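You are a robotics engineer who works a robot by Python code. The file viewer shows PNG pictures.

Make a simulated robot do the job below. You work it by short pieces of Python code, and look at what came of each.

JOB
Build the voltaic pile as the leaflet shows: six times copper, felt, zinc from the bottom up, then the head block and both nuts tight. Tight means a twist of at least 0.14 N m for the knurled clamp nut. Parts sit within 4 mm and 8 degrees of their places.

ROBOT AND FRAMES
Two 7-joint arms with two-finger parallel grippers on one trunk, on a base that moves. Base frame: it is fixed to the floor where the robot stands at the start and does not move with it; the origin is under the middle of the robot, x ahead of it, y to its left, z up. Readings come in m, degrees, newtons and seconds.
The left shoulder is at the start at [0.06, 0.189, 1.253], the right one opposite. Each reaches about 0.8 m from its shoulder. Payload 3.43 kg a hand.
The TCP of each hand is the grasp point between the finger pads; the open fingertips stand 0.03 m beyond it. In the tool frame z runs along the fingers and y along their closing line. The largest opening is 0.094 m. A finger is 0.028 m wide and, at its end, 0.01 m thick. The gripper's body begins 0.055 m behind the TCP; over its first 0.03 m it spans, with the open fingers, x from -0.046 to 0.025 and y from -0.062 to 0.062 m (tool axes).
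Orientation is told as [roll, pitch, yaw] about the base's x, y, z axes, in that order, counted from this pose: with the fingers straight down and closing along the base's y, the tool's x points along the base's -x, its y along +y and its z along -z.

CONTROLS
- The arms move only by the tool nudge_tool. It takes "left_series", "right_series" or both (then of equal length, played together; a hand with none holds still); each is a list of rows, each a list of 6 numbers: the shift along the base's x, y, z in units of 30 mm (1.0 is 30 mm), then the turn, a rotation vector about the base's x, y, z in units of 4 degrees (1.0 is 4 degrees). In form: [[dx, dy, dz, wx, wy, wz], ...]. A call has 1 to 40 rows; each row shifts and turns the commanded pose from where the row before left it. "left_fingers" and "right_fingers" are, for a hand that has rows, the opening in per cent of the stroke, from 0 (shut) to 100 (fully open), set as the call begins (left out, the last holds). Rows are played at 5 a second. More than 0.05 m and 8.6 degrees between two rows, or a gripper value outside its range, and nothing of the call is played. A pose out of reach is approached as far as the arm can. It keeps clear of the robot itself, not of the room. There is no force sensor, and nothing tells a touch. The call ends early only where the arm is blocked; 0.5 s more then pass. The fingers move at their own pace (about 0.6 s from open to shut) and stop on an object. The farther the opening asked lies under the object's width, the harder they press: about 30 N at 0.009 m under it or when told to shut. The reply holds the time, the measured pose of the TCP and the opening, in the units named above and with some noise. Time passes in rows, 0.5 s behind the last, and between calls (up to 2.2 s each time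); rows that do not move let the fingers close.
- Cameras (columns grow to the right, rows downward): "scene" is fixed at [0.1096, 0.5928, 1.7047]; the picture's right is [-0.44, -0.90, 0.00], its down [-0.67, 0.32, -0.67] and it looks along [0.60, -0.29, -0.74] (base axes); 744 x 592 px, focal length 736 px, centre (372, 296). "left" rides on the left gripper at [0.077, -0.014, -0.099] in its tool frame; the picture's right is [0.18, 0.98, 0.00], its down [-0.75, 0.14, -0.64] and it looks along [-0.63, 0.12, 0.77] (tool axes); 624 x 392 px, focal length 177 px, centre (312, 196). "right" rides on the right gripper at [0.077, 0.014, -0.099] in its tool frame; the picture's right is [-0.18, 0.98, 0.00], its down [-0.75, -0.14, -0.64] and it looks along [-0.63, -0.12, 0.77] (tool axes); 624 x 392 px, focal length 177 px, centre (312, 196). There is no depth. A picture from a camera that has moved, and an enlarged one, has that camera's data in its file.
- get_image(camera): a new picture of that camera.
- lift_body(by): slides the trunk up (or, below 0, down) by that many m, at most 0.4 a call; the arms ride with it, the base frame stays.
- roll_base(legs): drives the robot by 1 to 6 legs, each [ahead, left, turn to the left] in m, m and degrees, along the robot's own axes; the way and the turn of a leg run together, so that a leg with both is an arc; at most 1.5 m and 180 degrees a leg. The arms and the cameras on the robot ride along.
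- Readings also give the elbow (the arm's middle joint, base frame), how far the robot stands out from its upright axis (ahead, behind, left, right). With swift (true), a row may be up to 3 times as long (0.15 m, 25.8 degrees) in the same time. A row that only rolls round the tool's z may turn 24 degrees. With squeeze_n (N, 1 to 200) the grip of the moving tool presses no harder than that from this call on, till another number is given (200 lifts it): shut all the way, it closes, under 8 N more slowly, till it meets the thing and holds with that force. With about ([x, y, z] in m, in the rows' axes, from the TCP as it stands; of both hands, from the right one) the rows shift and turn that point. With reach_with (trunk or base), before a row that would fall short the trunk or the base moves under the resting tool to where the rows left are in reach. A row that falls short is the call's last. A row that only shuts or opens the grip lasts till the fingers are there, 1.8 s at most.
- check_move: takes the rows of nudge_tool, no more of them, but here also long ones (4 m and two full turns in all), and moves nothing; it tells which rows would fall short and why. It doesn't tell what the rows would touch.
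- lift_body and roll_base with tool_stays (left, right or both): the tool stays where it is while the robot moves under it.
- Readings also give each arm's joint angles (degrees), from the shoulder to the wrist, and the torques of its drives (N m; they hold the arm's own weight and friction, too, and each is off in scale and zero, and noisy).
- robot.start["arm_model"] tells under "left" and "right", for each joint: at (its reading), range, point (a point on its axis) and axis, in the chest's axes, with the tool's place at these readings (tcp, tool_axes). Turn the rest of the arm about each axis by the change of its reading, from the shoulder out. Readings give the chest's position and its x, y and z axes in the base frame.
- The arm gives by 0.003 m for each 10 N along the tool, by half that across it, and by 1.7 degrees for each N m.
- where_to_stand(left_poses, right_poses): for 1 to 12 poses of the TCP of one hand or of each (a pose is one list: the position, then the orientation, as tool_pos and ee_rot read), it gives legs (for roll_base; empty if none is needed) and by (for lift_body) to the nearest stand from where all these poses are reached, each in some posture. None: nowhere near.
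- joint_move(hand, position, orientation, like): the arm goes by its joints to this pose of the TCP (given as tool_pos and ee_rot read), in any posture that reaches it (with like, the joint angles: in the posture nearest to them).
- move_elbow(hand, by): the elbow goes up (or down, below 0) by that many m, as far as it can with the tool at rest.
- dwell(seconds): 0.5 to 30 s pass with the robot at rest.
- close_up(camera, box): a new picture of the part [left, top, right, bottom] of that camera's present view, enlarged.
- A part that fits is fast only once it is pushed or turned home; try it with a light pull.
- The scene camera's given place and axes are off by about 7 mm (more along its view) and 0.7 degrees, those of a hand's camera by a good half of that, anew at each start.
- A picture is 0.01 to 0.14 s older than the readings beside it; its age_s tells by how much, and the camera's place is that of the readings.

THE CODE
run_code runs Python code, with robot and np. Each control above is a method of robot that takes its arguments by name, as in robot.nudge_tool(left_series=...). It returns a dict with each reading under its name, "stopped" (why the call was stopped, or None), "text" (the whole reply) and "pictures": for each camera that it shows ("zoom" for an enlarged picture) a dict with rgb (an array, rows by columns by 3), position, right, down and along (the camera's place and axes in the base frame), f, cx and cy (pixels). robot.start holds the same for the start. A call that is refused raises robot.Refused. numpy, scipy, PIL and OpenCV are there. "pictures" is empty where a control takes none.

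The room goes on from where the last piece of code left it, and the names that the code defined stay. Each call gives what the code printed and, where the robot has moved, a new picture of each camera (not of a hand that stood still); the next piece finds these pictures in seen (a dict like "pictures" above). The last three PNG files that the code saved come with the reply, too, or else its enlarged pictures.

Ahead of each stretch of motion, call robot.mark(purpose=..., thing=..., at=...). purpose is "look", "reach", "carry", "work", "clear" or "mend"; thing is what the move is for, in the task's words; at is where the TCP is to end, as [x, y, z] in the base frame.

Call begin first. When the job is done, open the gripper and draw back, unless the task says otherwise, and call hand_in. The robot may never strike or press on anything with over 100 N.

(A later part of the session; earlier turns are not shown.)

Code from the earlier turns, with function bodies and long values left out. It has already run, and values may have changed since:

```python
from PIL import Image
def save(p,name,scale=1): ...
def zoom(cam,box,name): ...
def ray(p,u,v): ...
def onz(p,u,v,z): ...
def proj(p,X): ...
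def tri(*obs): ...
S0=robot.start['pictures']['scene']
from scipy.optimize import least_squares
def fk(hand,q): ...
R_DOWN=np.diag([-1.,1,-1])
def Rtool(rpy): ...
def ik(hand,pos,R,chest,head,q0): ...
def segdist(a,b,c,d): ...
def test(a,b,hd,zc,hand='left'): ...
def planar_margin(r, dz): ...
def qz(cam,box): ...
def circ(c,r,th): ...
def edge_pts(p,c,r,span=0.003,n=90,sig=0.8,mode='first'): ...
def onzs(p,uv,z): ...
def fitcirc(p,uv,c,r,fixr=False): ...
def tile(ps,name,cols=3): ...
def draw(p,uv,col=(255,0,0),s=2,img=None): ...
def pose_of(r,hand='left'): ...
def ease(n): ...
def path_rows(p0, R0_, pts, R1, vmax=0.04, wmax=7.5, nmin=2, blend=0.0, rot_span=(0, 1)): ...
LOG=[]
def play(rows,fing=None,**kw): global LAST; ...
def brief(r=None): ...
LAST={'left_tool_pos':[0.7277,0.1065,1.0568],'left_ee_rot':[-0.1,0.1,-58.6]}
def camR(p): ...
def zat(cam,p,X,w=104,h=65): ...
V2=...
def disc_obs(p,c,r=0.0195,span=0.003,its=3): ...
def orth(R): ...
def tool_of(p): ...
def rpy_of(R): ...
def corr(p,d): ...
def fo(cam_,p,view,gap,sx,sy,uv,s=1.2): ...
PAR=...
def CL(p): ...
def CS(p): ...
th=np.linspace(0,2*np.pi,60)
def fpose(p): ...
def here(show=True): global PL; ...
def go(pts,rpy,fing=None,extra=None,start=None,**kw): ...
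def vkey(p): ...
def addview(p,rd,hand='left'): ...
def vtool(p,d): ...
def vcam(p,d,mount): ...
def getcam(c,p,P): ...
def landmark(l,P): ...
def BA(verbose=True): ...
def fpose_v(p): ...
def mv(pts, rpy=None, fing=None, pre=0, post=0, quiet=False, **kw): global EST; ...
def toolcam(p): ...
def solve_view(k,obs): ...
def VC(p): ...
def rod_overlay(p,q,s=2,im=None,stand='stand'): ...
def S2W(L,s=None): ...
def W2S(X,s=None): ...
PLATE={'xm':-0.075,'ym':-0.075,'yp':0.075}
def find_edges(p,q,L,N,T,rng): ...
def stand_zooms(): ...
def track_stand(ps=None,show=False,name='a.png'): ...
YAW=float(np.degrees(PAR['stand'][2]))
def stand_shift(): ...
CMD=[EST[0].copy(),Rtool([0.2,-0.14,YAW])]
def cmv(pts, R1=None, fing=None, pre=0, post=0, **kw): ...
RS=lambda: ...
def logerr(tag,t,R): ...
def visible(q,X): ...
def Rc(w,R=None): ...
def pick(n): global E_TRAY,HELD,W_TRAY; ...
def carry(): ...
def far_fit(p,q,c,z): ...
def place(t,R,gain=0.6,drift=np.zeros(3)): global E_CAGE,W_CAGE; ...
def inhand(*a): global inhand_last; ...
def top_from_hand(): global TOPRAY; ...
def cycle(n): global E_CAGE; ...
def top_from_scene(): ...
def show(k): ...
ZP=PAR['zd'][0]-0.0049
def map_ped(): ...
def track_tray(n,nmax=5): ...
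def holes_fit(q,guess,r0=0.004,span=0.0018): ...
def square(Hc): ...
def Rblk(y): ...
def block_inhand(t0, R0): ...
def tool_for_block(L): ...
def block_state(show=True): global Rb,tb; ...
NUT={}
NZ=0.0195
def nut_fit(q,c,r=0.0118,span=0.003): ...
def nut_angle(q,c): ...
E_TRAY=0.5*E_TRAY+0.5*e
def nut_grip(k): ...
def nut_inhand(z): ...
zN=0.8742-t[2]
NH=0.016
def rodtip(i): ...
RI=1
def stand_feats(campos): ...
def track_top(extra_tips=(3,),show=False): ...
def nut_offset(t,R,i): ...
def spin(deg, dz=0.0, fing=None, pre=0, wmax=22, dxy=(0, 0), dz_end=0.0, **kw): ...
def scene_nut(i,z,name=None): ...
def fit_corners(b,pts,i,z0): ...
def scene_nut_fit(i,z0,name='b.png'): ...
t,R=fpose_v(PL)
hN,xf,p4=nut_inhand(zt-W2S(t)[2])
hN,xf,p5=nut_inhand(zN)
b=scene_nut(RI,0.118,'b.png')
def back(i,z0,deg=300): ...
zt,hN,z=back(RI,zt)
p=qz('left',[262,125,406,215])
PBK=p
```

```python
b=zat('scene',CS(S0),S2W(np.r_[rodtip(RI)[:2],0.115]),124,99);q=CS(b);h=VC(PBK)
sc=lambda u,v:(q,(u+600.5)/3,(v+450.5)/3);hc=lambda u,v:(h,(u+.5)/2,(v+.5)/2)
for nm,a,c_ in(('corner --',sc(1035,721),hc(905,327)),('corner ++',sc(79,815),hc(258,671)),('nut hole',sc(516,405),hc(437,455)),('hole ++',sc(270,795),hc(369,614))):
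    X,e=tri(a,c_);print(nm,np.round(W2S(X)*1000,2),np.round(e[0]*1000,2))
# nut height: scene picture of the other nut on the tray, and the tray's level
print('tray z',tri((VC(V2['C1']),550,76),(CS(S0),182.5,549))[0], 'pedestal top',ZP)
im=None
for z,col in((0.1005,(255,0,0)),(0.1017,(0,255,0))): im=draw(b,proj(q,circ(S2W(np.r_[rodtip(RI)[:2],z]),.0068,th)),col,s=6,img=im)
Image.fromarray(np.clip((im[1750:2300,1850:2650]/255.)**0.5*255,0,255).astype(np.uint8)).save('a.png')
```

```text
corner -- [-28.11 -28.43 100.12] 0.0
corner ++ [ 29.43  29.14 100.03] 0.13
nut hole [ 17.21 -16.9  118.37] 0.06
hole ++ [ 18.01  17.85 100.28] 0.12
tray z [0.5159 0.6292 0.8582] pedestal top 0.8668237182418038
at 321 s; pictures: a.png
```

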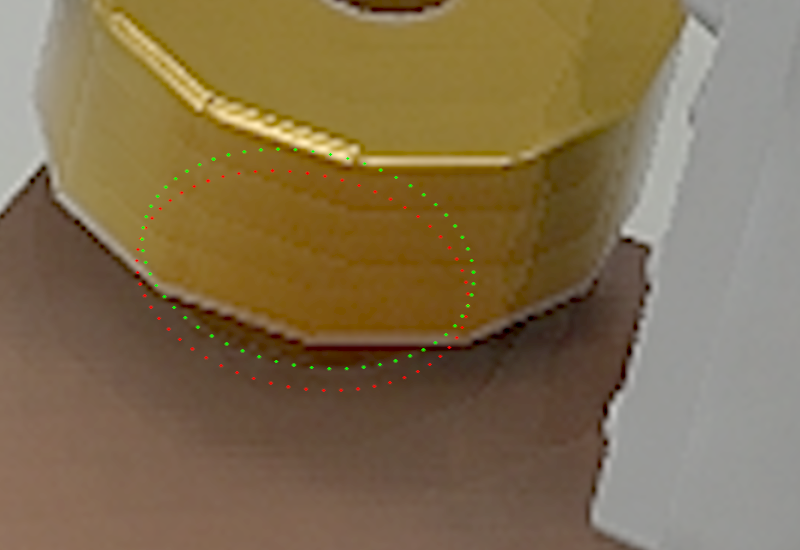

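```python
spin(300,dz=-0.0002,dz_end=-0.0005,fing=22,pre=2);zt-=0.00083
zt0=zt;zt,hN,z=back(RI,zt)
assert abs(zt-zt0)<0.0002 and LOG[-2]['left_joint torques'][6]>-0.15
done=0
for k,dg in enumerate((90,70,70,70)):
    r=spin(dg,dz=-dg/360*0.001,fing=22 if k==0 else None,pre=2 if k==0 else 0,wmax=16);done+=dg
    if r['left_joint torques'][6]<-0.15: break
print('turned',done)
here(False);addview(PL,LAST);hN,xf,p5=nut_inhand(z);stand_shift();save(p5,'a.png')
```

```text
spin 300 t 324.8 local mm [ 18.  -17.1 136.6] rot [-0.2, 0.1, 177.9] gap 0.0229 q [26.8, 21.7, 46.0, 78.0, -0.5, 34.2, -149.9] tau [-1.74, -16.73, -8.22, -3.3, 0.05, 0.43, -0.06]
  spin -300 t 328.7 local mm [ 17.6 -16.6 136.1] rot [-0.1, 0.2, 118.3] gap 0.036 q [26.9, 21.3, 46.7, 77.9, 0.1, 33.8, 150.0] tau [-1.85, -16.17, -9.4, -5.24, -0.06, 0.07, -0.03]
   nut top by scene: z mm 116.88 off axis [0.11 0.04] r 12.36 0.12 corner angle [4.35 0.06]
   nut in hand: hole mm [ 0.28 -0.09] r 4.06 0.07 x by far edge -0.31
   nut top under TCP mm -19.7
  spin 90 t 331.1 local mm [ 17.6 -17.1 136. ] rot [-0.3, 0.1, 28.1] gap 0.0246 q [27.0, 21.8, 45.8, 78.6, 0.3, 33.6, 59.4] tau [-1.28, -15.16, -8.62, -3.8, -0.1, 0.69, -0.14]
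  spin 70 t 332.7 local mm [ 17.4 -15.9 135.6] rot [-0.1, -0.1, -42.2] gap 0.023 q [26.8, 20.9, 47.7, 77.0, 0.1, 34.3, -10.6] tau [-3.09, -16.0, -9.58, -5.44, 0.13, -0.05, -0.07]
  spin 70 t 334.3 local mm [ 16.4 -15.3 134.2] rot [-0.3, 0.2, -112.1] gap 0.0246 q [26.8, 21.6, 46.7, 77.3, -0.3, 34.5, -80.1] tau [-3.53, -15.47, -8.94, -3.97, 0.15, 0.52, -0.06]
  spin 70 t 335.8 local mm [ 16.1 -15.7 134.2] rot [-0.2, -0.1, 178.0] gap 0.0235 q [26.8, 22.1, 45.8, 77.9, -0.3, 34.3, -149.9] tau [-3.56, -16.72, -10.02, -6.05, 0.09, -0.3, -0.15]
turned 300
   nut in hand: hole mm [1.09 0.1 ] r 3.43 0.03 x by far edge 1.33
  stand shift mm [([0.11, 0.08], 0.99), ([0.01, 0.06], 0.74)]
at 336 s; pictures: scene, left, b.png, a.png
```

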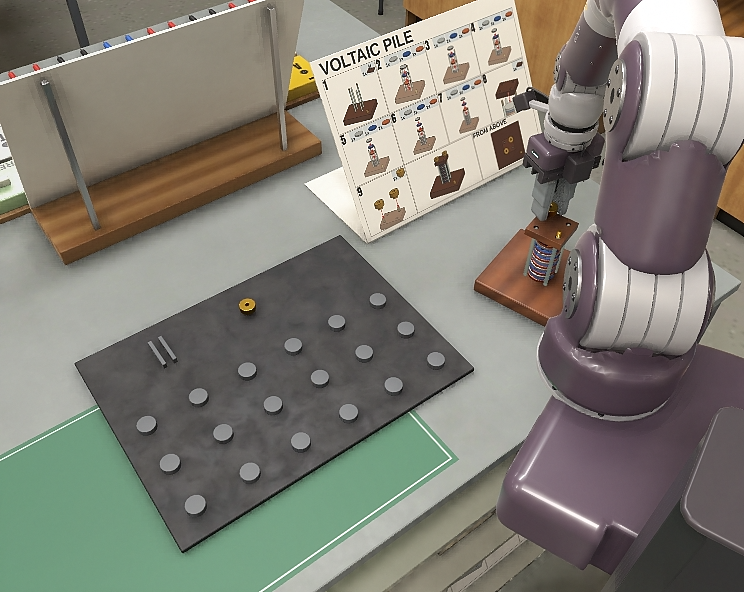

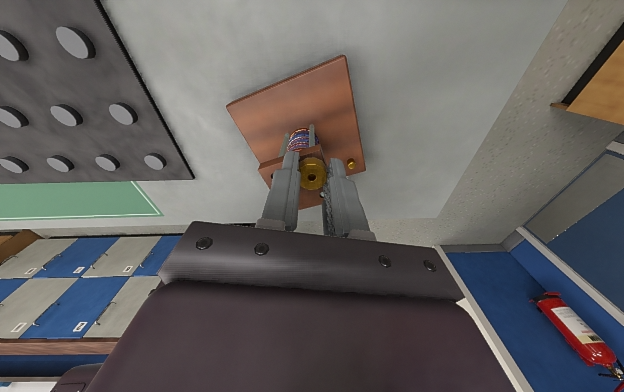

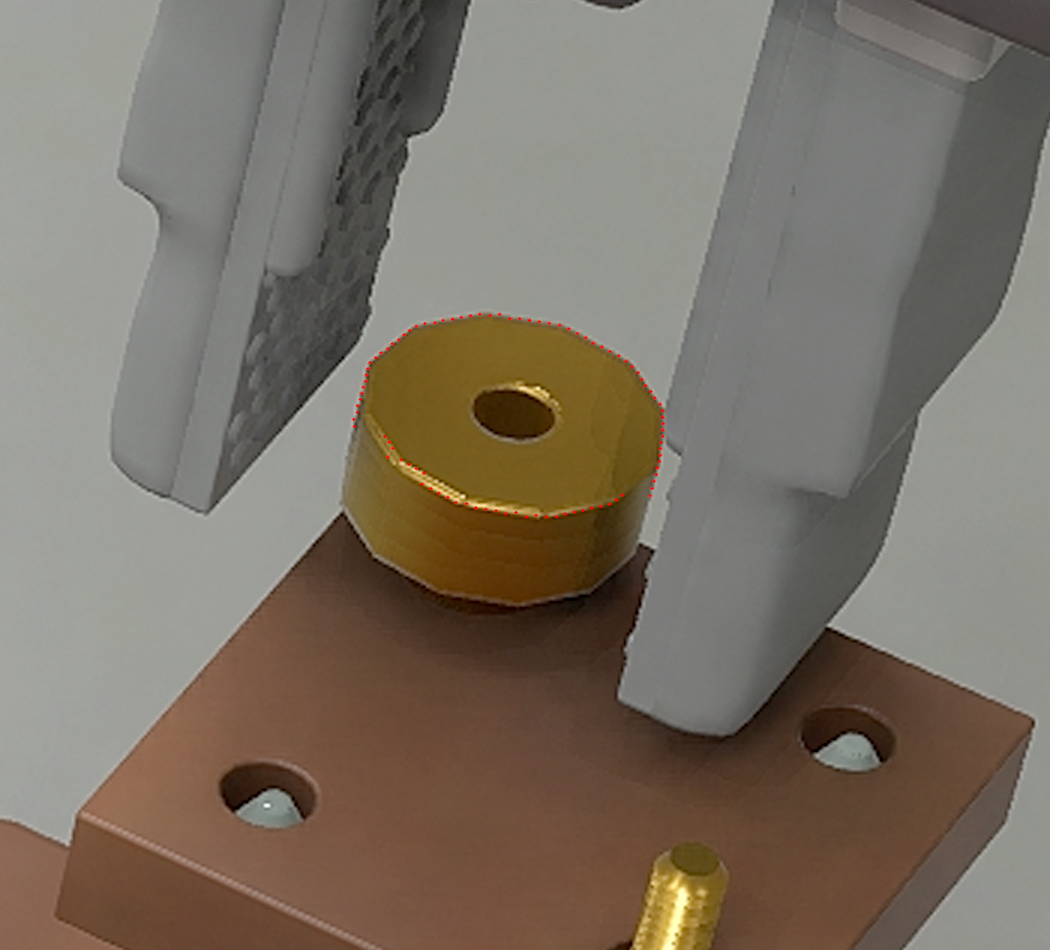

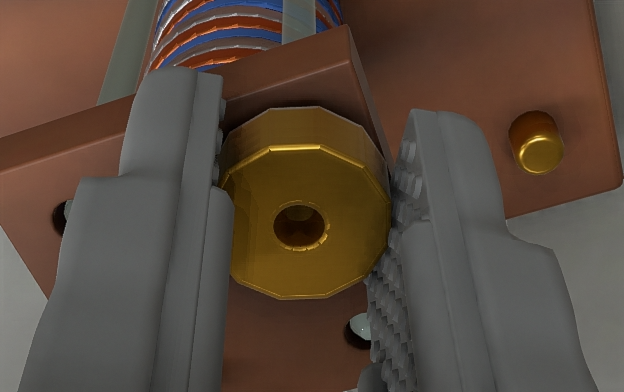

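```python
zt,hN,z=back(RI,zt-0.0007);stand_shift()
b=zat('scene',CS(S0),S2W(np.r_[rodtip(RI)[:2],0.115]),124,99)
im=draw(b,np.zeros((0,2)),s=6)
Image.fromarray(np.clip((im[1750:2300,1850:2650]/255.)**0.5*255,0,255).astype(np.uint8)).save('a.png')
print([l['left_joint torques'][6] for l in LOG[-60:]])
```

```text
spin -300 t 339.7 local mm [ 17.3 -15.6 134.7] rot [0.2, 0.1, 118.5] gap 0.0356 q [27.0, 21.8, 45.9, 78.6, 0.2, 33.5, 149.8] tau [-2.13, -17.58, -9.19, -4.65, -0.14, -0.11, -0.09]
   nut top by scene: z mm 116.78 off axis [0.13 0.04] r 12.38 0.13 corner angle [-3.23  0.07]
   nut in hand: hole mm [-0.96 -0.32] r 4.02 0.07 x by far edge -1.62
   nut top under TCP mm -17.9
  stand shift mm [([0.11, 0.07], 0.99), ([0.01, 0.06], 0.73)]
[-0.03, -0.09, -0.03, 0.01, -0.08, -0.09, -0.03, -0.09, -0.05, -0.03, -0.06, -0.05, -0.04, -0.1, -0.03, -0.05, -0.09, -0.06, 0.0, -0.04, 0.0, -0.04, -0.05, -0.06, -0.06, -0.06, -0.03, -0.03, -0.1, -0.02, -0.07, -0.13, -0.03, -0.06, -0.06, -0.06, -0.05, -0.02, -0.05, -0.07, -0.08, -0.03, -0.05, -0.06, -0.05, -0.04, -0.1, -0.07, -0.11, -0.03, -0.07, -0.07, -0.08, -0.06, -0.03, -0.14, -0.07, -0.06, -0.15, -0.09]
at 340 s; pictures: scene, left, b.png, a.png
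```

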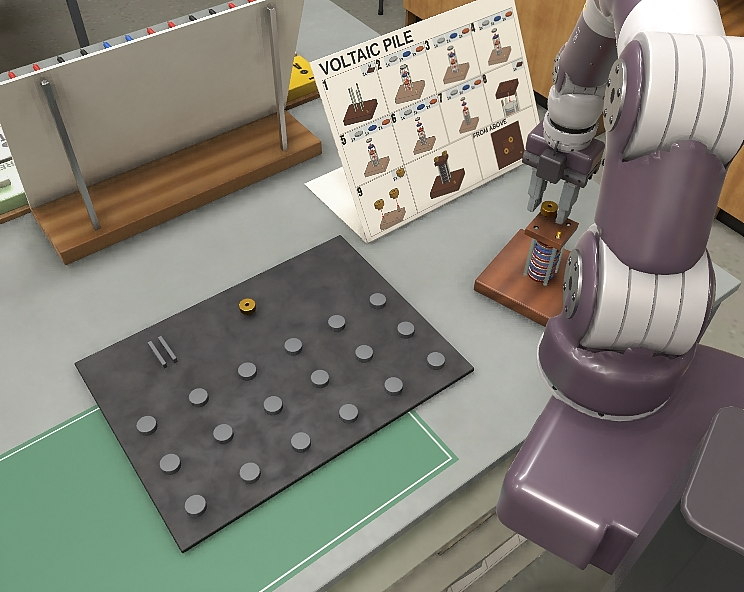

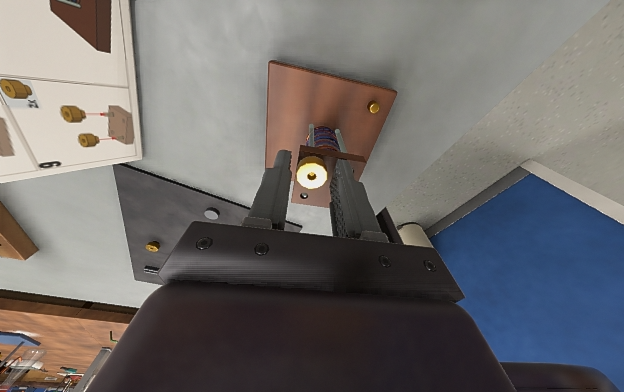

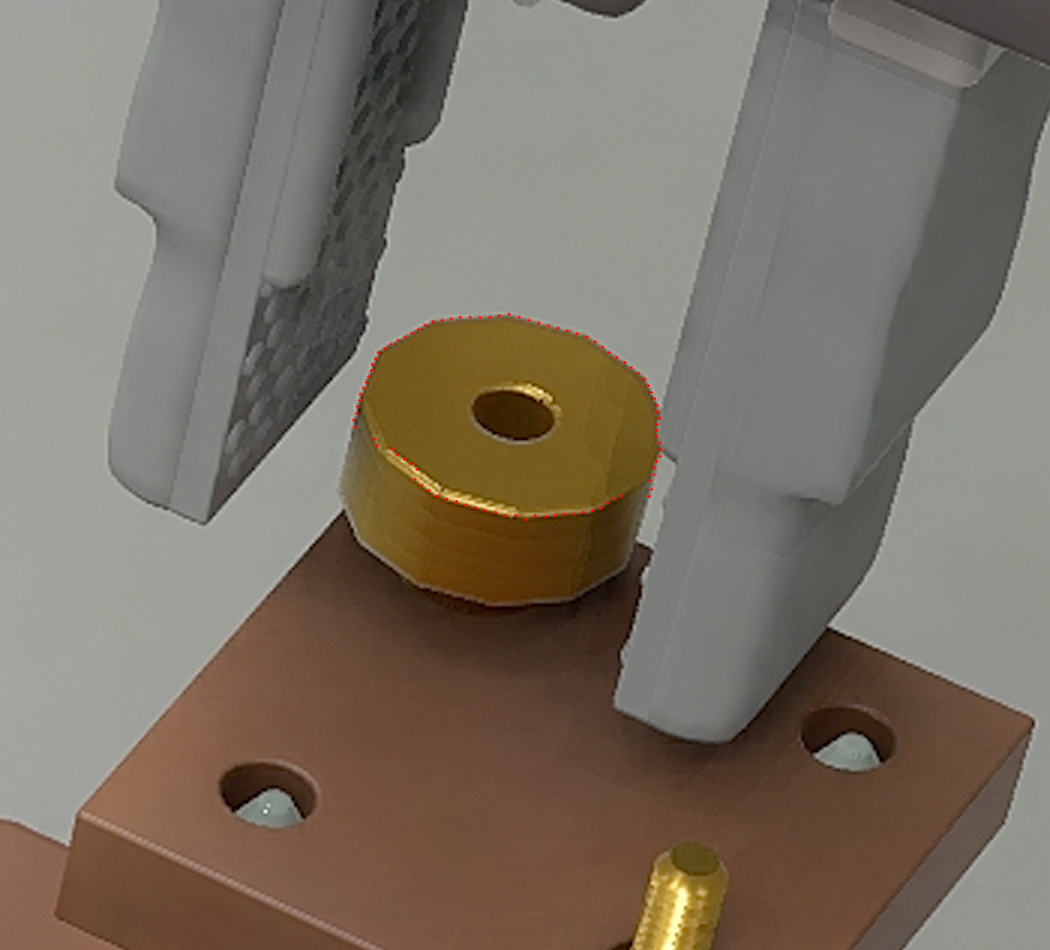

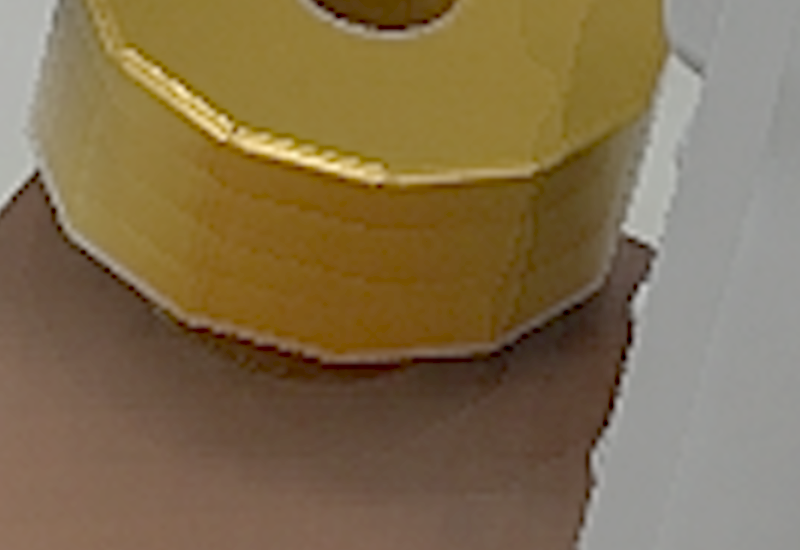

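```python
CMD_A=[CMD[0].copy(),CMD[1].copy()];ZA_SNUG=zt
RN=Rtool([0,0,115.2]);GN=NUT['nutB']+[0,0,NZ]
robot.mark(purpose='reach',thing='second nut',at=GN.tolist())
top=np.r_[CMD[0][:2],S2W([0,0,0.185])[2]];d=np.r_[GN[:2]-top[:2],0];d/=np.linalg.norm(d)
hv=GN+[0,0,0.018]-E_TRAY
cmv([top,top+d*.10,hv+[0,0,.05],hv],Rc([-0.35,0.15,0],RN),fing=40,blend=[(0.025,0.05),(0.05,0.06),(0.07,0.04)],vmax=0.045,rot_span=(0.15,0.8))
t,R,_=track_tray(None);logerr('hover nut',t,R)
p=zat('left',VC(PL),NUT['nutB']);c,r,e,uv=nut_fit(VC(p),NUT['nutB']);h=holes_fit(VC(p),[c],r0=0.0034,span=0.001)[0]
print(np.round((c-NUT['nutB'])*1000,2),r,e,np.round((h[0]-NUT['nutB'])*1000,2),h[1:3])
Image.fromarray(draw(p,h[3],img=draw(p,uv,s=1),s=1)).save('a.png')
```

```text
tray track ['A5', 'A4', 'B5', 'B4', 'C5'] res 0.5 corr [-0.1 -0.3  0.3]
  hover nut t=344.9 actual-cmd local mm [-1.87 -0.09  0.05] deg [-0.01 -0.43  0.34] rpy [ -0.66  -0.06 115.54] gap 0.0379 q [85.8, 59.0, 32.4, 45.5, 0.0, 42.4, 88.4] chest 1.2478
[ 0.35 -0.49  0.  ] 0.011725648808713707 0.15442259471488712 [ 0.24 -0.47  0.  ] (np.float64(0.003842532253570323), np.float64(0.08012129955993225))
at 345 s; pictures: scene, left, a.png
```

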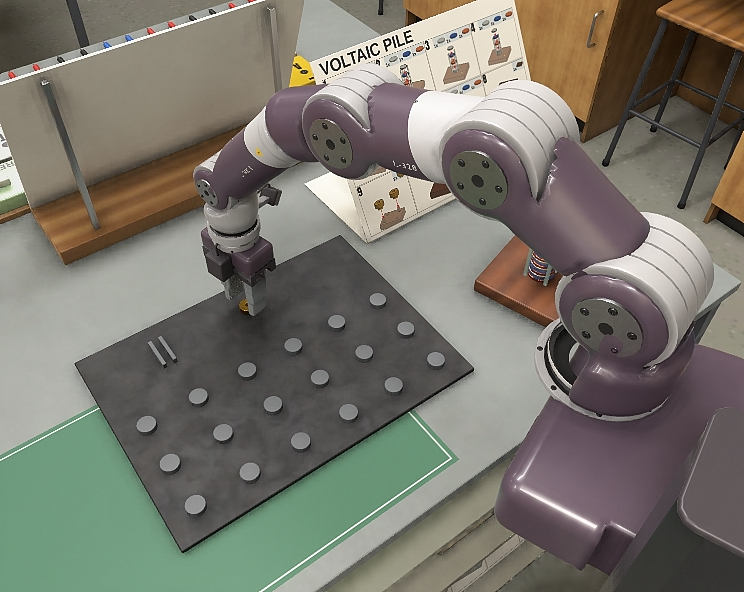

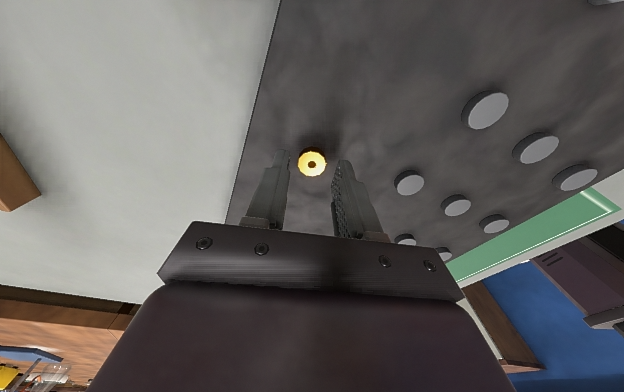

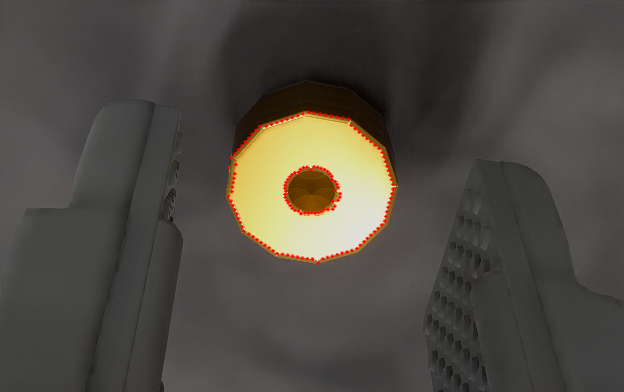

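```python
W118=np.array([-0.06,-0.38,0.25])
c=0.5*(h[0]+NUT['nutB'])
cmv([CMD[0]+(c+[0,0,NZ]-t)],Rc(W118,RN),vmax=0.01)
t,R,_=track_tray(None);logerr('at nut',t,R);l=R_DOWN@R.T@(c-t);print('   nut in the hand frame mm',np.round(l*1000,2));assert np.abs(l[:2]).max()<0.0015
cmv([],fing=22,pre=1);print('gap',LAST['left_finger_gap']);assert 0.022<LAST['left_finger_gap']<0.0255
t,R,_=track_tray(None);zN=0.8742-t[2];print(zN);hN,xf,pN0=nut_inhand(zN)
RI=3;R118=Rtool([0,0,YAW+90])
robot.mark(purpose='carry',thing='second nut',at=S2W(rodtip(RI)+[0,0,NH-zN-0.007]).tolist())
E_N=RS()@np.array([-0.0004,-0.0013,-0.0002])
hv=S2W(rodtip(RI)+[0,0,NH-zN+0.006])-R118@R_DOWN@np.r_[hN[:2],0]-E_N;top=hv+[0,0,0.027];d=np.r_[CMD[0][:2]-top[:2],0];d/=np.linalg.norm(d)
cmv([CMD[0]+[0,0,0.07],top+d*0.12,top,hv],Rc(W118,R118),blend=[(0.055,0.06),(0.06,0.05),(0.05,0.025)],vmax=0.042,rot_span=(0.15,0.8))
def track118(show=False):
    here(False);s0=PAR['stand'].copy();pl0=dict(PLATE)
    try:
        PAR['stand']=s0+[0,0,np.pi/2,0,0,0,0];PLATE.update(xm=pl0['ym'],xms=0,ym=-0.0743,yms=0,yp=0.0744,yps=0)
        t,R=track_stand(show=show)
    finally: PAR['stand']=s0;PLATE.update(pl0)
    print('   local mm',np.round(W2S(t)*1000,2));return t,R
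t,R=track118(True);logerr('nut hover',t,R);hN,xf,pN1=nut_inhand(zN)
def nut_offset(t,R,i):
    P=t+R@R_DOWN@np.array([hN[0],hN[1],zN-NH]);o=W2S(P)-rodtip(i);print('   nut mouth - rod tip, mm',np.round(o*1000,2));return o
o=nut_offset(t,R,RI)
b=zat('scene',CS(S0),S2W(np.r_[rodtip(RI)[:2],0.12]),124,99);q=CS(b);cN=t+R@R_DOWN@np.array([hN[0],hN[1],zN])
im=draw(b,proj(q,circ(cN-[0,0,.0004],.0124,th[::2])),(255,0,0),s=3);im=draw(b,proj(q,circ(cN,.0034,th[::4])),(0,255,0),s=3,img=im);im=draw(b,proj(q,circ(cN-[0,0,NH],.0068,th[::2])),(0,255,255),s=3,img=im)
Image.fromarray(np.clip((im[450:1400,600:1650]/255.)**0.7*255,0,255).astype(np.uint8)).save('b.png')
```

```text
tray track ['A5', 'A4', 'B5', 'B4', 'C4'] res 0.5 corr [-0.8  1.3 -0.3]
  at nut t=345.7 actual-cmd local mm [-1.42 -1.29 -0.67] deg [-0.24 -0.32  0.13] rpy [  0.13   0.14 115.08] gap 0.0379 q [85.7, 63.1, 30.9, 43.0, 0.4, 42.9, 87.6] chest 1.2478
   nut in the hand frame mm [  1.22   0.47 -18.77]
gap 0.0235
   tray track ['A5', 'A4', 'B5', 'B4', 'C4'] res 0.5 corr [-0.8  1.4 -0.2]
-0.0189794918718188
   nut in hand: hole mm [ 0.71 -0.09] r 3.86 0.07 x by far edge 0.23
{np.str_('foot2'): (58, 0.9), np.str_('foot3'): (60, 0.48), np.str_('rod2-1'): (28, 0.2), np.str_('rod3+1'): (24, -0.14), np.str_('xm'): (46, 0.95), np.str_('ym'): (58, -0.22), np.str_('yp'): (56, -0.25)}
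  track n 330 med 0.35 corr [ 0.7 -0.1 -0.6  0.9  1.4 -1.8] | local mm [ 16.17  17.66 154.22] rpy [  0.19  -0.25 117.45]
   local mm [-17.66  16.17 154.22]
  nut hover t=351.1 actual-cmd local mm [-0.56 -1.84  0.48] deg [ 0.07 -0.1  -0.23] rpy [  0.19  -0.25 117.45] gap 0.0235 q [24.7, 9.4, 51.9, 87.0, 0.0, 31.7, 151.3] chest 1.2452
   nut in hand: hole mm [ 0.88 -0.01] r 4.05 0.05 x by far edge 0.22
   nut mouth - rod tip, mm [-0.35 -0.22  6.69]
at 351 s; pictures: scene, left, a.png, b.png
```

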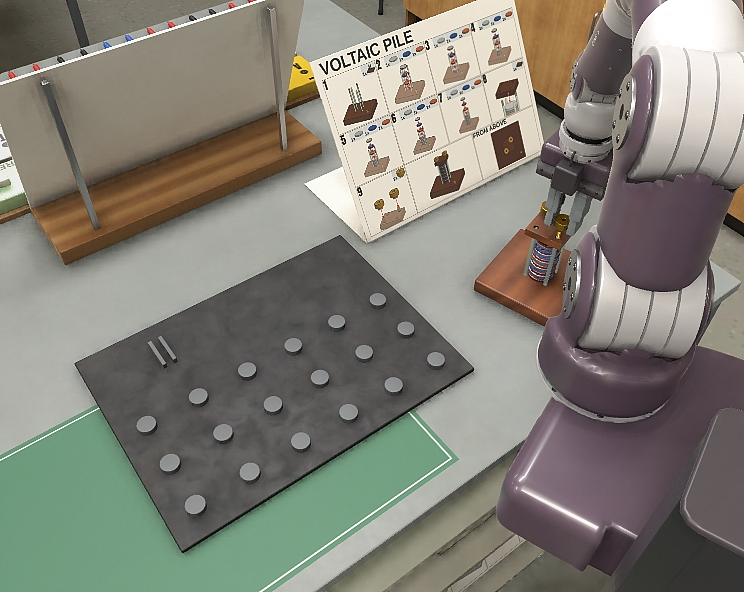

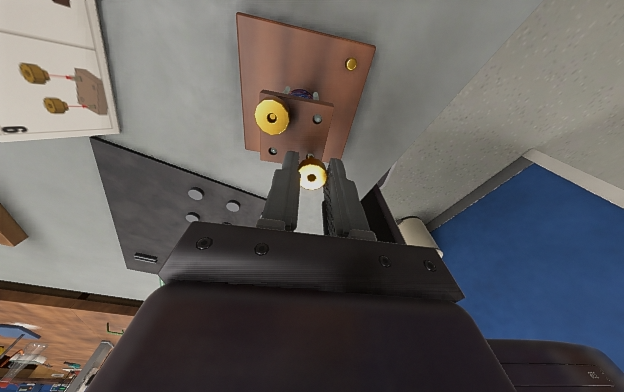

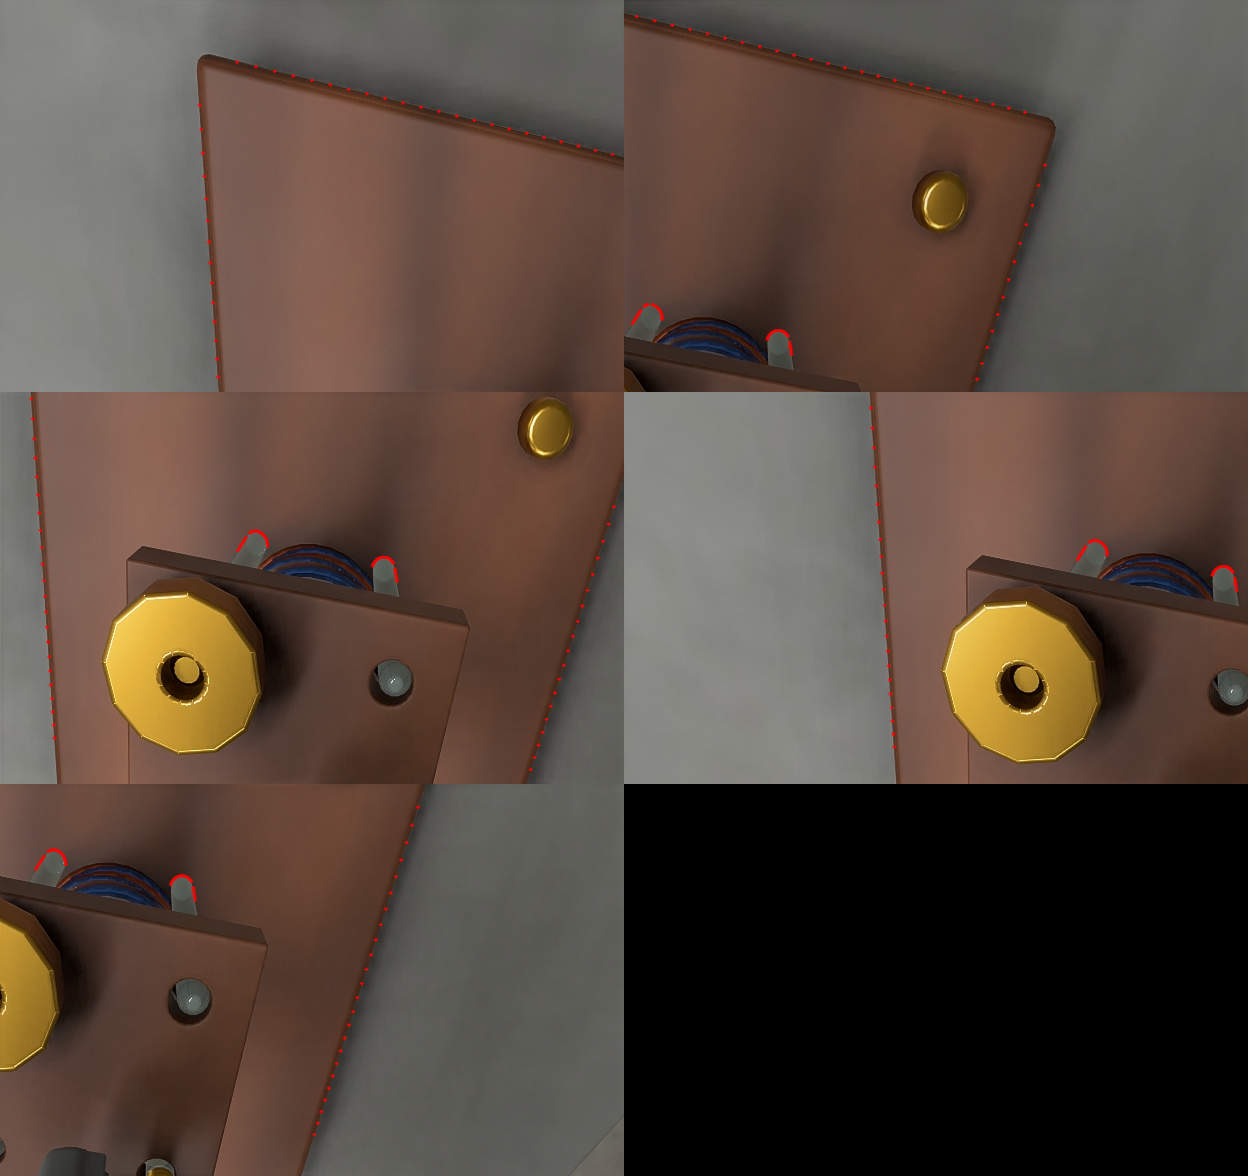

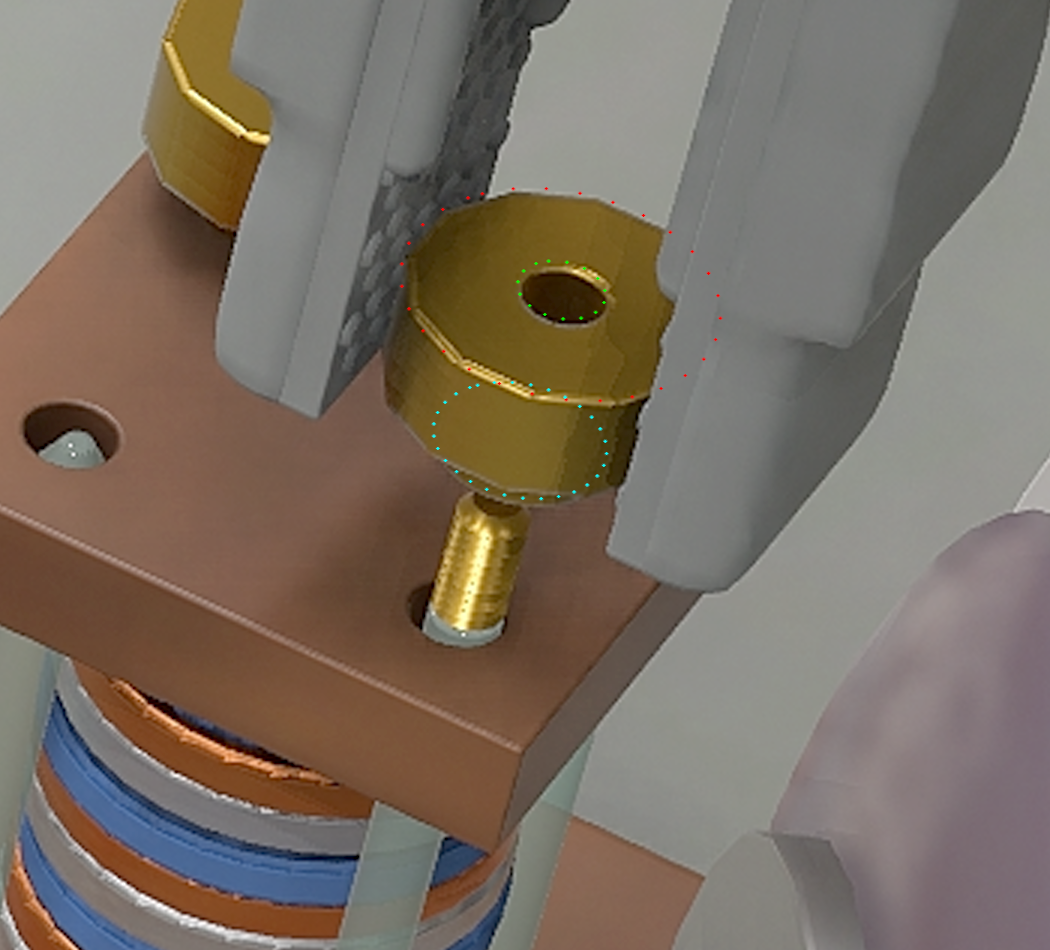

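```python
def tipcheck(i):
    X=S2W(rodtip(i));p=zat('left',VC(PL),X);h=holes_fit(VC(p),[X],r0=0.002,span=0.0007)[0]
    print('   tip %d seen off by mm'%i,np.round(RS().T@(h[0]-X)*1000,2),round(h[1]*1000,2),round(h[2],2))
tipcheck(1)
a=CMD[0]+RS()@np.array([0.0003,0.0001,-0.002])
cmv([a,a+[0,0,-0.0075]],vmax=0.004)
t,R=track118();logerr('nut on',t,R);hN,xf,pN2=nut_inhand(zN);o=nut_offset(t,R,RI);tipcheck(1);print(LAST['left_joint torques'])
assert abs(hN[0]-0.00088)<0.0007 and o[2]<-0.002
cmv([CMD[0]+RS()@np.array([-0.5*o[0],-0.5*o[1],-0.0072-o[2]])],vmax=0.003)
t,R=track118();logerr('nut on',t,R);hN,xf,pN2=nut_inhand(zN);o=nut_offset(t,R,RI);print(LAST['left_joint torques'])
def scene_hole(i,z0,name='b.png'):
    b=zat('scene',CS(S0),S2W(np.r_[rodtip(i)[:2],0.115]),124,99);q=CS(b);X=S2W(np.r_[rodtip(i)[:2],z0])
    c,r,e,uv=holes_fit(q,[X],r0=0.0034,span=0.0012)[0]
    o,d=ray(q,*proj(q,c));A=S2W(rodtip(i))[:2];s=((A-o[:2])@d[:2])/(d[:2]@d[:2]);P=W2S(o+d*s)
    print('   nut hole by scene: z mm',round(P[2]*1000,2),'off axis',np.round((P[:2]-rodtip(i)[:2])*1000,2),'r',round(r*1000,2),round(e,2))
    im=draw(b,uv,s=3);Image.fromarray(np.clip((im[450:1400,600:1650]/255.)**0.7*255,0,255).astype(np.uint8)).save(name);return P[2]
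scene_hole(RI,0.1215);save(pN2,'a.png')
```

```text
tip 1 seen off by mm [0.38 0.25 0.  ] 2.01 0.02
  track n 323 med 0.34 corr [ 0.3  0.2  0.1  0.3  2.  -2.5] | local mm [ 15.65  17.44 144.66] rpy [  0.19  -0.27 117.45]
   local mm [-17.44  15.65 144.66]
  nut on t=352.2 actual-cmd local mm [-0.64 -2.46  0.42] deg [ 0.09 -0.09 -0.23] rpy [  0.19  -0.27 117.45] gap 0.0235 q [24.7, 10.8, 52.4, 86.3, 0.0, 30.5, 151.3] chest 1.2452
   nut in hand: hole mm [0.8  0.05] r 4.11 0.05 x by far edge 0.42
   nut mouth - rod tip, mm [-0.18 -0.8  -2.88]
   tip 1 seen off by mm [0.36 0.3  0.  ] 2.0 0.02
[-1.93, -14.87, -9.19, -5.21, -0.04, -0.16, -0.05]
  track n 312 med 0.34 corr [ 0.5 -0.7  1.   0.6  3.8 -1.5] | local mm [ 15.81  17.19 140.96] rpy [  0.13  -0.25 117.46]
   local mm [-17.19  15.81 140.96]
  nut on t=353.0 actual-cmd local mm [-0.47 -2.7   1.04] deg [ 0.1  -0.15 -0.22] rpy [  0.13  -0.25 117.46] gap 0.0228 q [24.7, 11.2, 52.7, 86.2, 0.0, 29.9, 151.3] chest 1.2452
   nut in hand: hole mm [-0.27 -0.06] r 2.31 0.23 x by far edge 0.88
   nut mouth - rod tip, mm [ 0.21 -1.73 -6.58]
[-2.36, -14.2, -8.56, -4.48, 0.03, 0.06, 0.0]
   nut hole by scene: z mm 120.77 off axis [0.07 0.02] r 3.17 0.09
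at 353 s; pictures: scene, left, b.png, a.png
```

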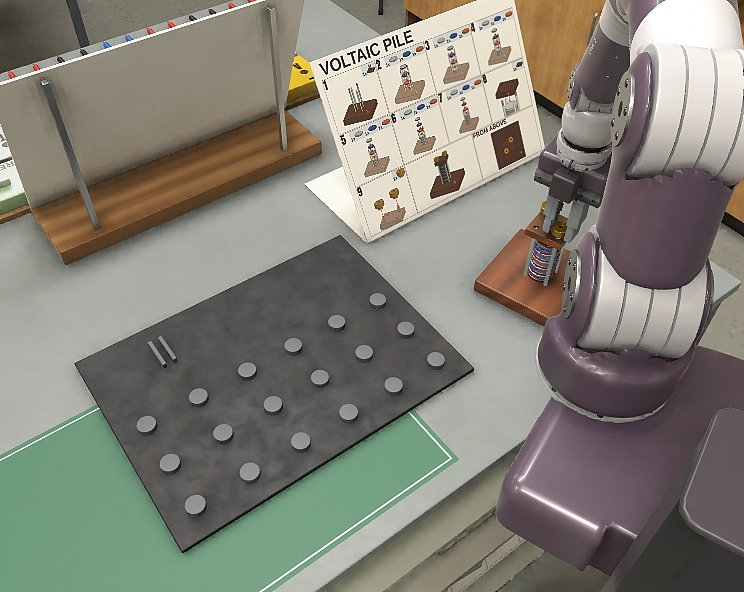

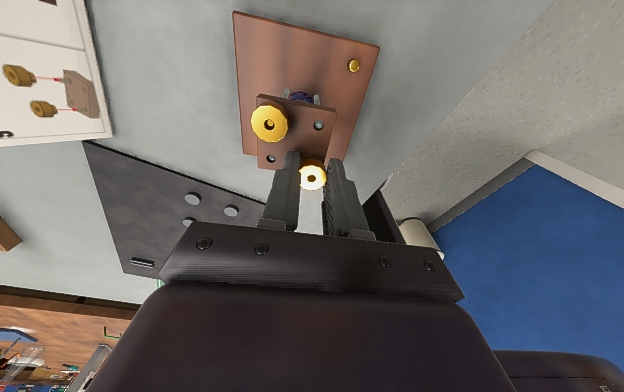

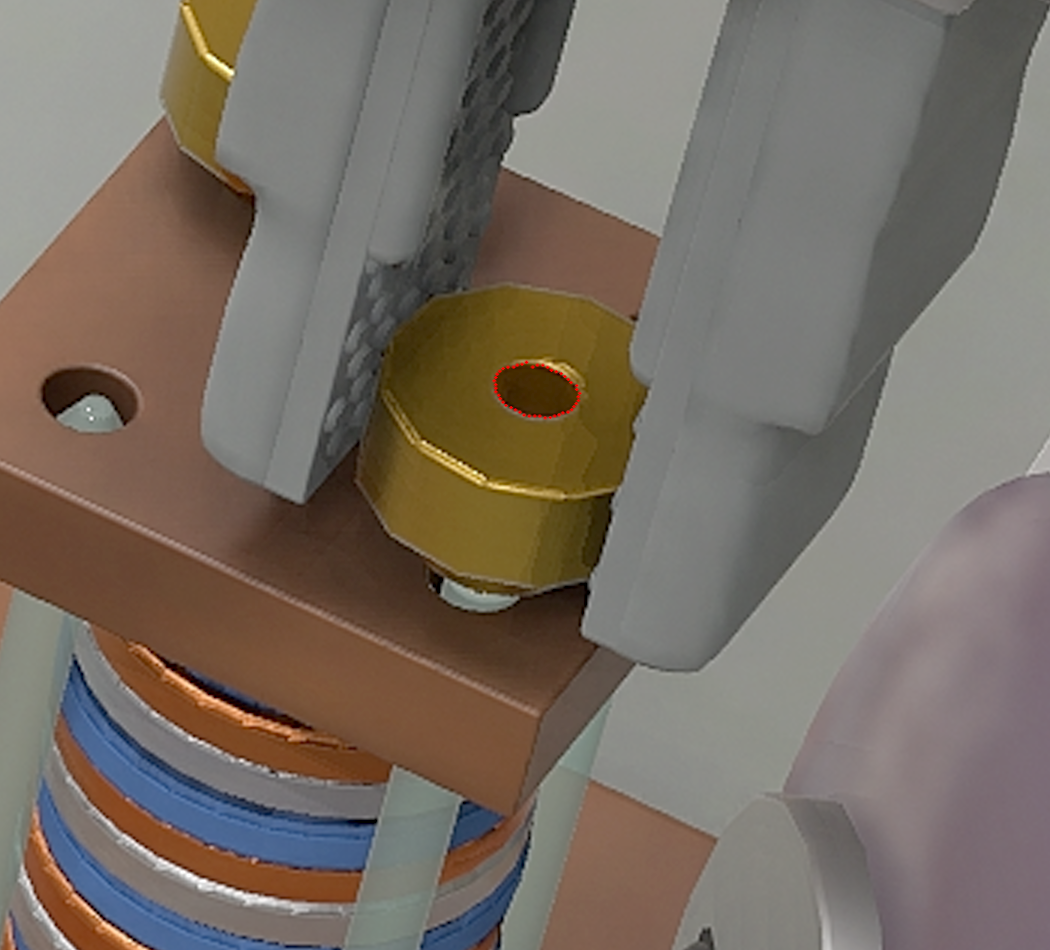

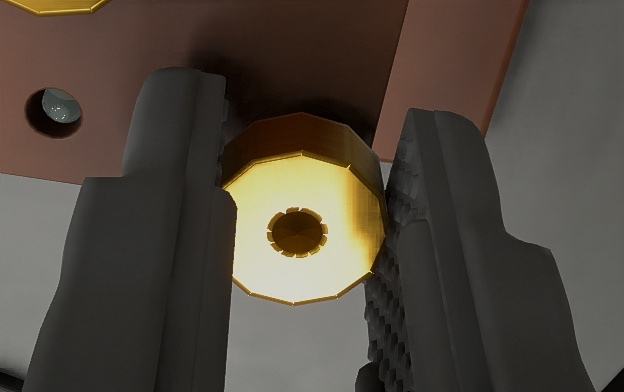

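```python
robot.mark(purpose='work',thing='second nut',at=S2W(np.r_[rodtip(RI)[:2],0.1356]).tolist())
spin(300,dz=-0.0001,dz_end=-0.0004,dxy=(RS()@np.array([0.0001,0.0014,0]))[:2],wmax=18)
def back(i,z0,deg=300):
    spin(-deg,fing=38,pre=1)
    here(False);addview(PL,LAST);zh=scene_hole(i,z0);zt=scene_nut_fit(i,z0)
    t,R=fpose_v(PL);z=zt-0.5*(W2S(t)[2]+W2S(LAST['left_tool_pos'])[2]);hN,xf,p=nut_inhand(z);print('   nut top under TCP mm',round(z*1000,1))
    return zt,hN,z
zt,hN,z=back(RI,0.120);stand_shift()
```

```text
spin 300 t 357.1 local mm [-18.5  17.6 139.1] rot [-0.3, 0.0, 177.3] gap 0.0228 q [24.7, 11.7, 52.1, 86.7, -0.6, 29.5, -148.3] tau [-3.65, -12.93, -8.17, -3.83, 0.23, 0.16, -0.11]
  spin -300 t 361.0 local mm [-18.7  18.  139.5] rot [0.0, 0.2, 118.0] gap 0.0359 q [25.0, 11.9, 51.2, 87.7, 0.2, 28.9, 151.3] tau [-2.49, -14.7, -8.62, -4.12, -0.09, -0.07, -0.08]
   nut hole by scene: z mm 119.97 off axis [0.06 0.02] r 3.23 0.07
   nut top by scene: z mm 119.9 off axis [-0.02 -0.01] r 12.36 0.16 corner angle [5.12 0.05]
   nut in hand: hole mm [0.5  0.35] r 4.06 0.04 x by far edge -0.13
   nut top under TCP mm -19.9
  stand shift mm [([0.1, 0.07], 0.99), ([0.01, 0.05], 0.74)]
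at 361 s; pictures: scene, left, b.png
```

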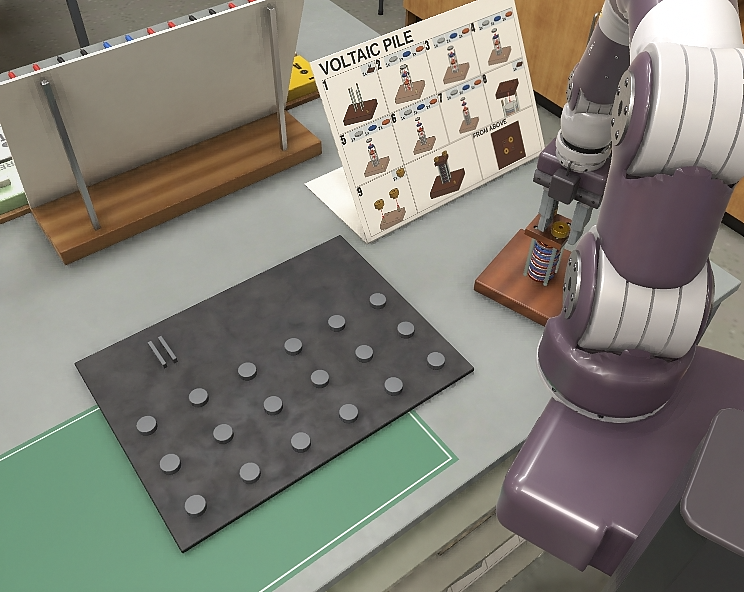

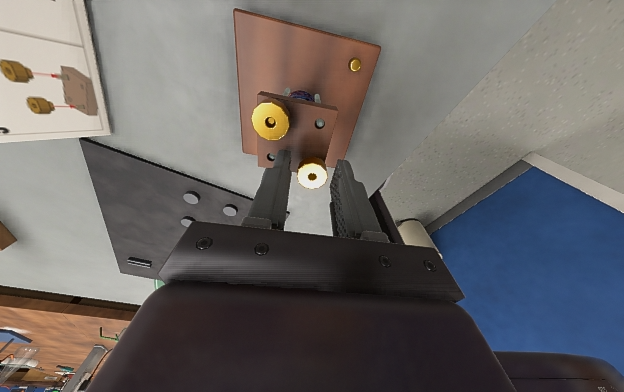

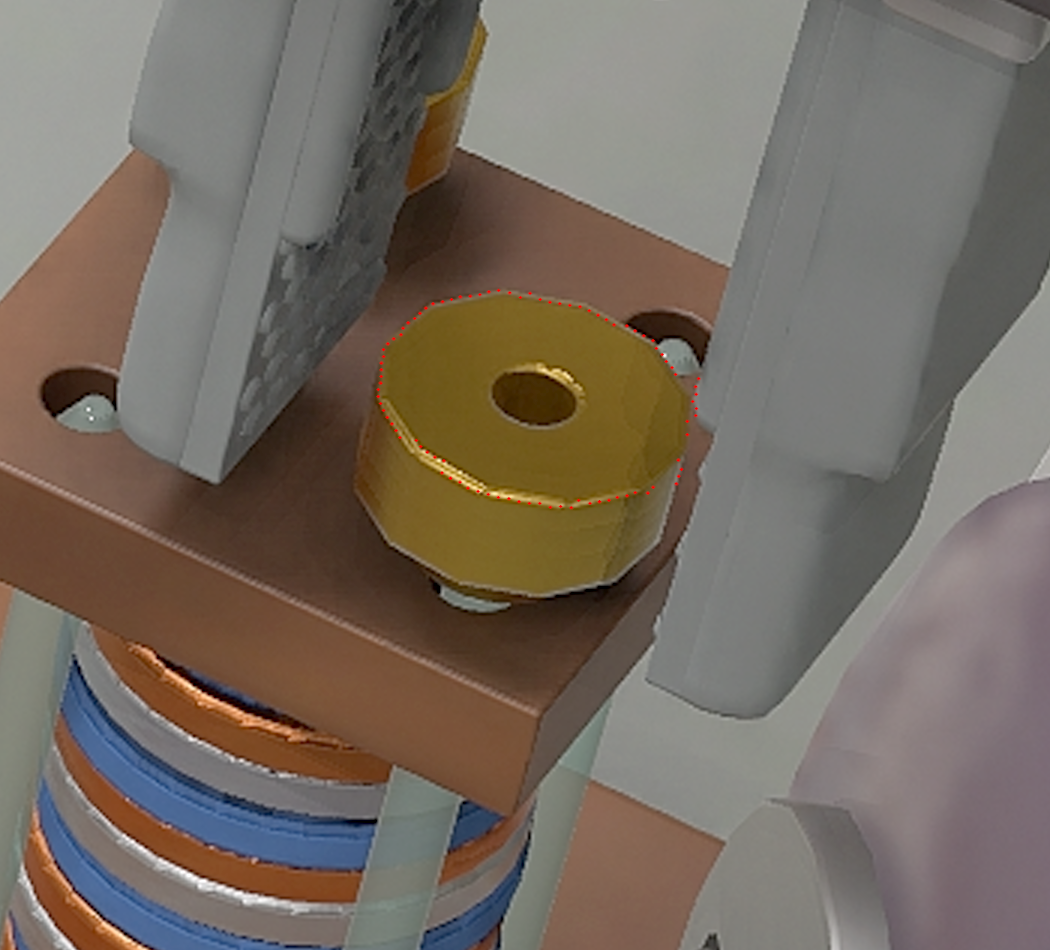

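```python
for s in range(3):
    cx=R118@R_DOWN@np.array([0,hN[1],0])*0.5 if abs(hN[1])>0.0003 else np.zeros(3)
    spin(300,dz=-0.0003,dz_end=-0.0005,fing=22,pre=2,dxy=cx[:2]);zp=zt
    zt,hN,z=back(RI,zt-0.00082)
    assert zp-zt>0.0006 and np.abs(hN[:2]).max()<0.0015
stand_shift()
```

```text
spin 300 t 365.0 local mm [-17.1  18.  138.9] rot [-0.1, 0.0, 177.6] gap 0.0243 q [24.9, 11.1, 52.9, 86.5, -0.1, 29.4, -148.7] tau [-2.02, -14.13, -8.38, -2.95, -0.02, 0.45, -0.05]
  spin -300 t 369.2 local mm [-18.1  17.8 138.1] rot [0.1, -0.1, 117.9] gap 0.0364 q [24.8, 11.8, 51.8, 87.1, 0.1, 29.3, 151.5] tau [-1.69, -14.56, -8.75, -4.5, -0.06, -0.02, -0.11]
   nut hole by scene: z mm 119.16 off axis [0. 0.] r 3.26 0.11
   nut top by scene: z mm 118.96 off axis [-0.08 -0.03] r 12.32 0.18 corner angle [3.84 0.04]
   nut in hand: hole mm [ 0.13 -0.52] r 4.05 0.04 x by far edge -0.53
   nut top under TCP mm -19.6
  spin 300 t 373.3 local mm [-16.2  16.6 137.9] rot [0.2, 0.2, 177.6] gap 0.0226 q [25.0, 11.8, 51.6, 87.7, 0.1, 28.5, -149.0] tau [-1.58, -12.43, -7.13, -1.64, -0.06, 1.42, -0.11]
  spin -300 t 377.1 local mm [-18.6  19.  138.1] rot [0.0, -0.1, 118.0] gap 0.0356 q [24.9, 12.3, 51.0, 87.8, -0.1, 28.9, 151.7] tau [-1.78, -13.93, -9.12, -4.84, -0.02, 0.02, -0.03]
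   nut hole by scene: z mm 118.25 off axis [-0.06 -0.02] r 3.19 0.09
   nut top by scene: z mm 118.13 off axis [-0.15 -0.04] r 12.29 0.22 corner angle [-11.04   0.05]
   nut in hand: hole mm [ 0.05 -0.09] r 4.05 0.04 x by far edge -0.59
   nut top under TCP mm -20.0
  spin 300 t 381.2 local mm [-18.1  17.5 136.8] rot [0.1, 0.0, 177.5] gap 0.024 q [24.9, 11.4, 52.8, 86.7, 0.0, 29.0, -148.8] tau [-1.73, -12.36, -7.4, -2.34, 0.03, 0.54, -0.03]
  spin -300 t 385.1 local mm [-16.8  20.  135.8] rot [0.2, 0.0, 117.9] gap 0.0359 q [25.1, 12.0, 51.8, 87.2, 0.4, 29.0, 151.1] tau [-2.15, -14.12, -9.04, -4.78, -0.1, 0.09, -0.07]
   nut hole by scene: z mm 117.41 off axis [-0.04 -0.01] r 3.21 0.09
   nut top by scene: z mm 117.21 off axis [-0.13 -0.04] r 12.22 0.18 corner angle [-12.48   0.05]
   nut in hand: hole mm [-1.27 -0.03] r 4.02 0.04 x by far edge -1.88
   nut top under TCP mm -18.9
  stand shift mm [([0.02, 0.14], 0.99), ([-0.15, 0.14], 0.73)]
at 385 s; pictures: scene, b.png
```

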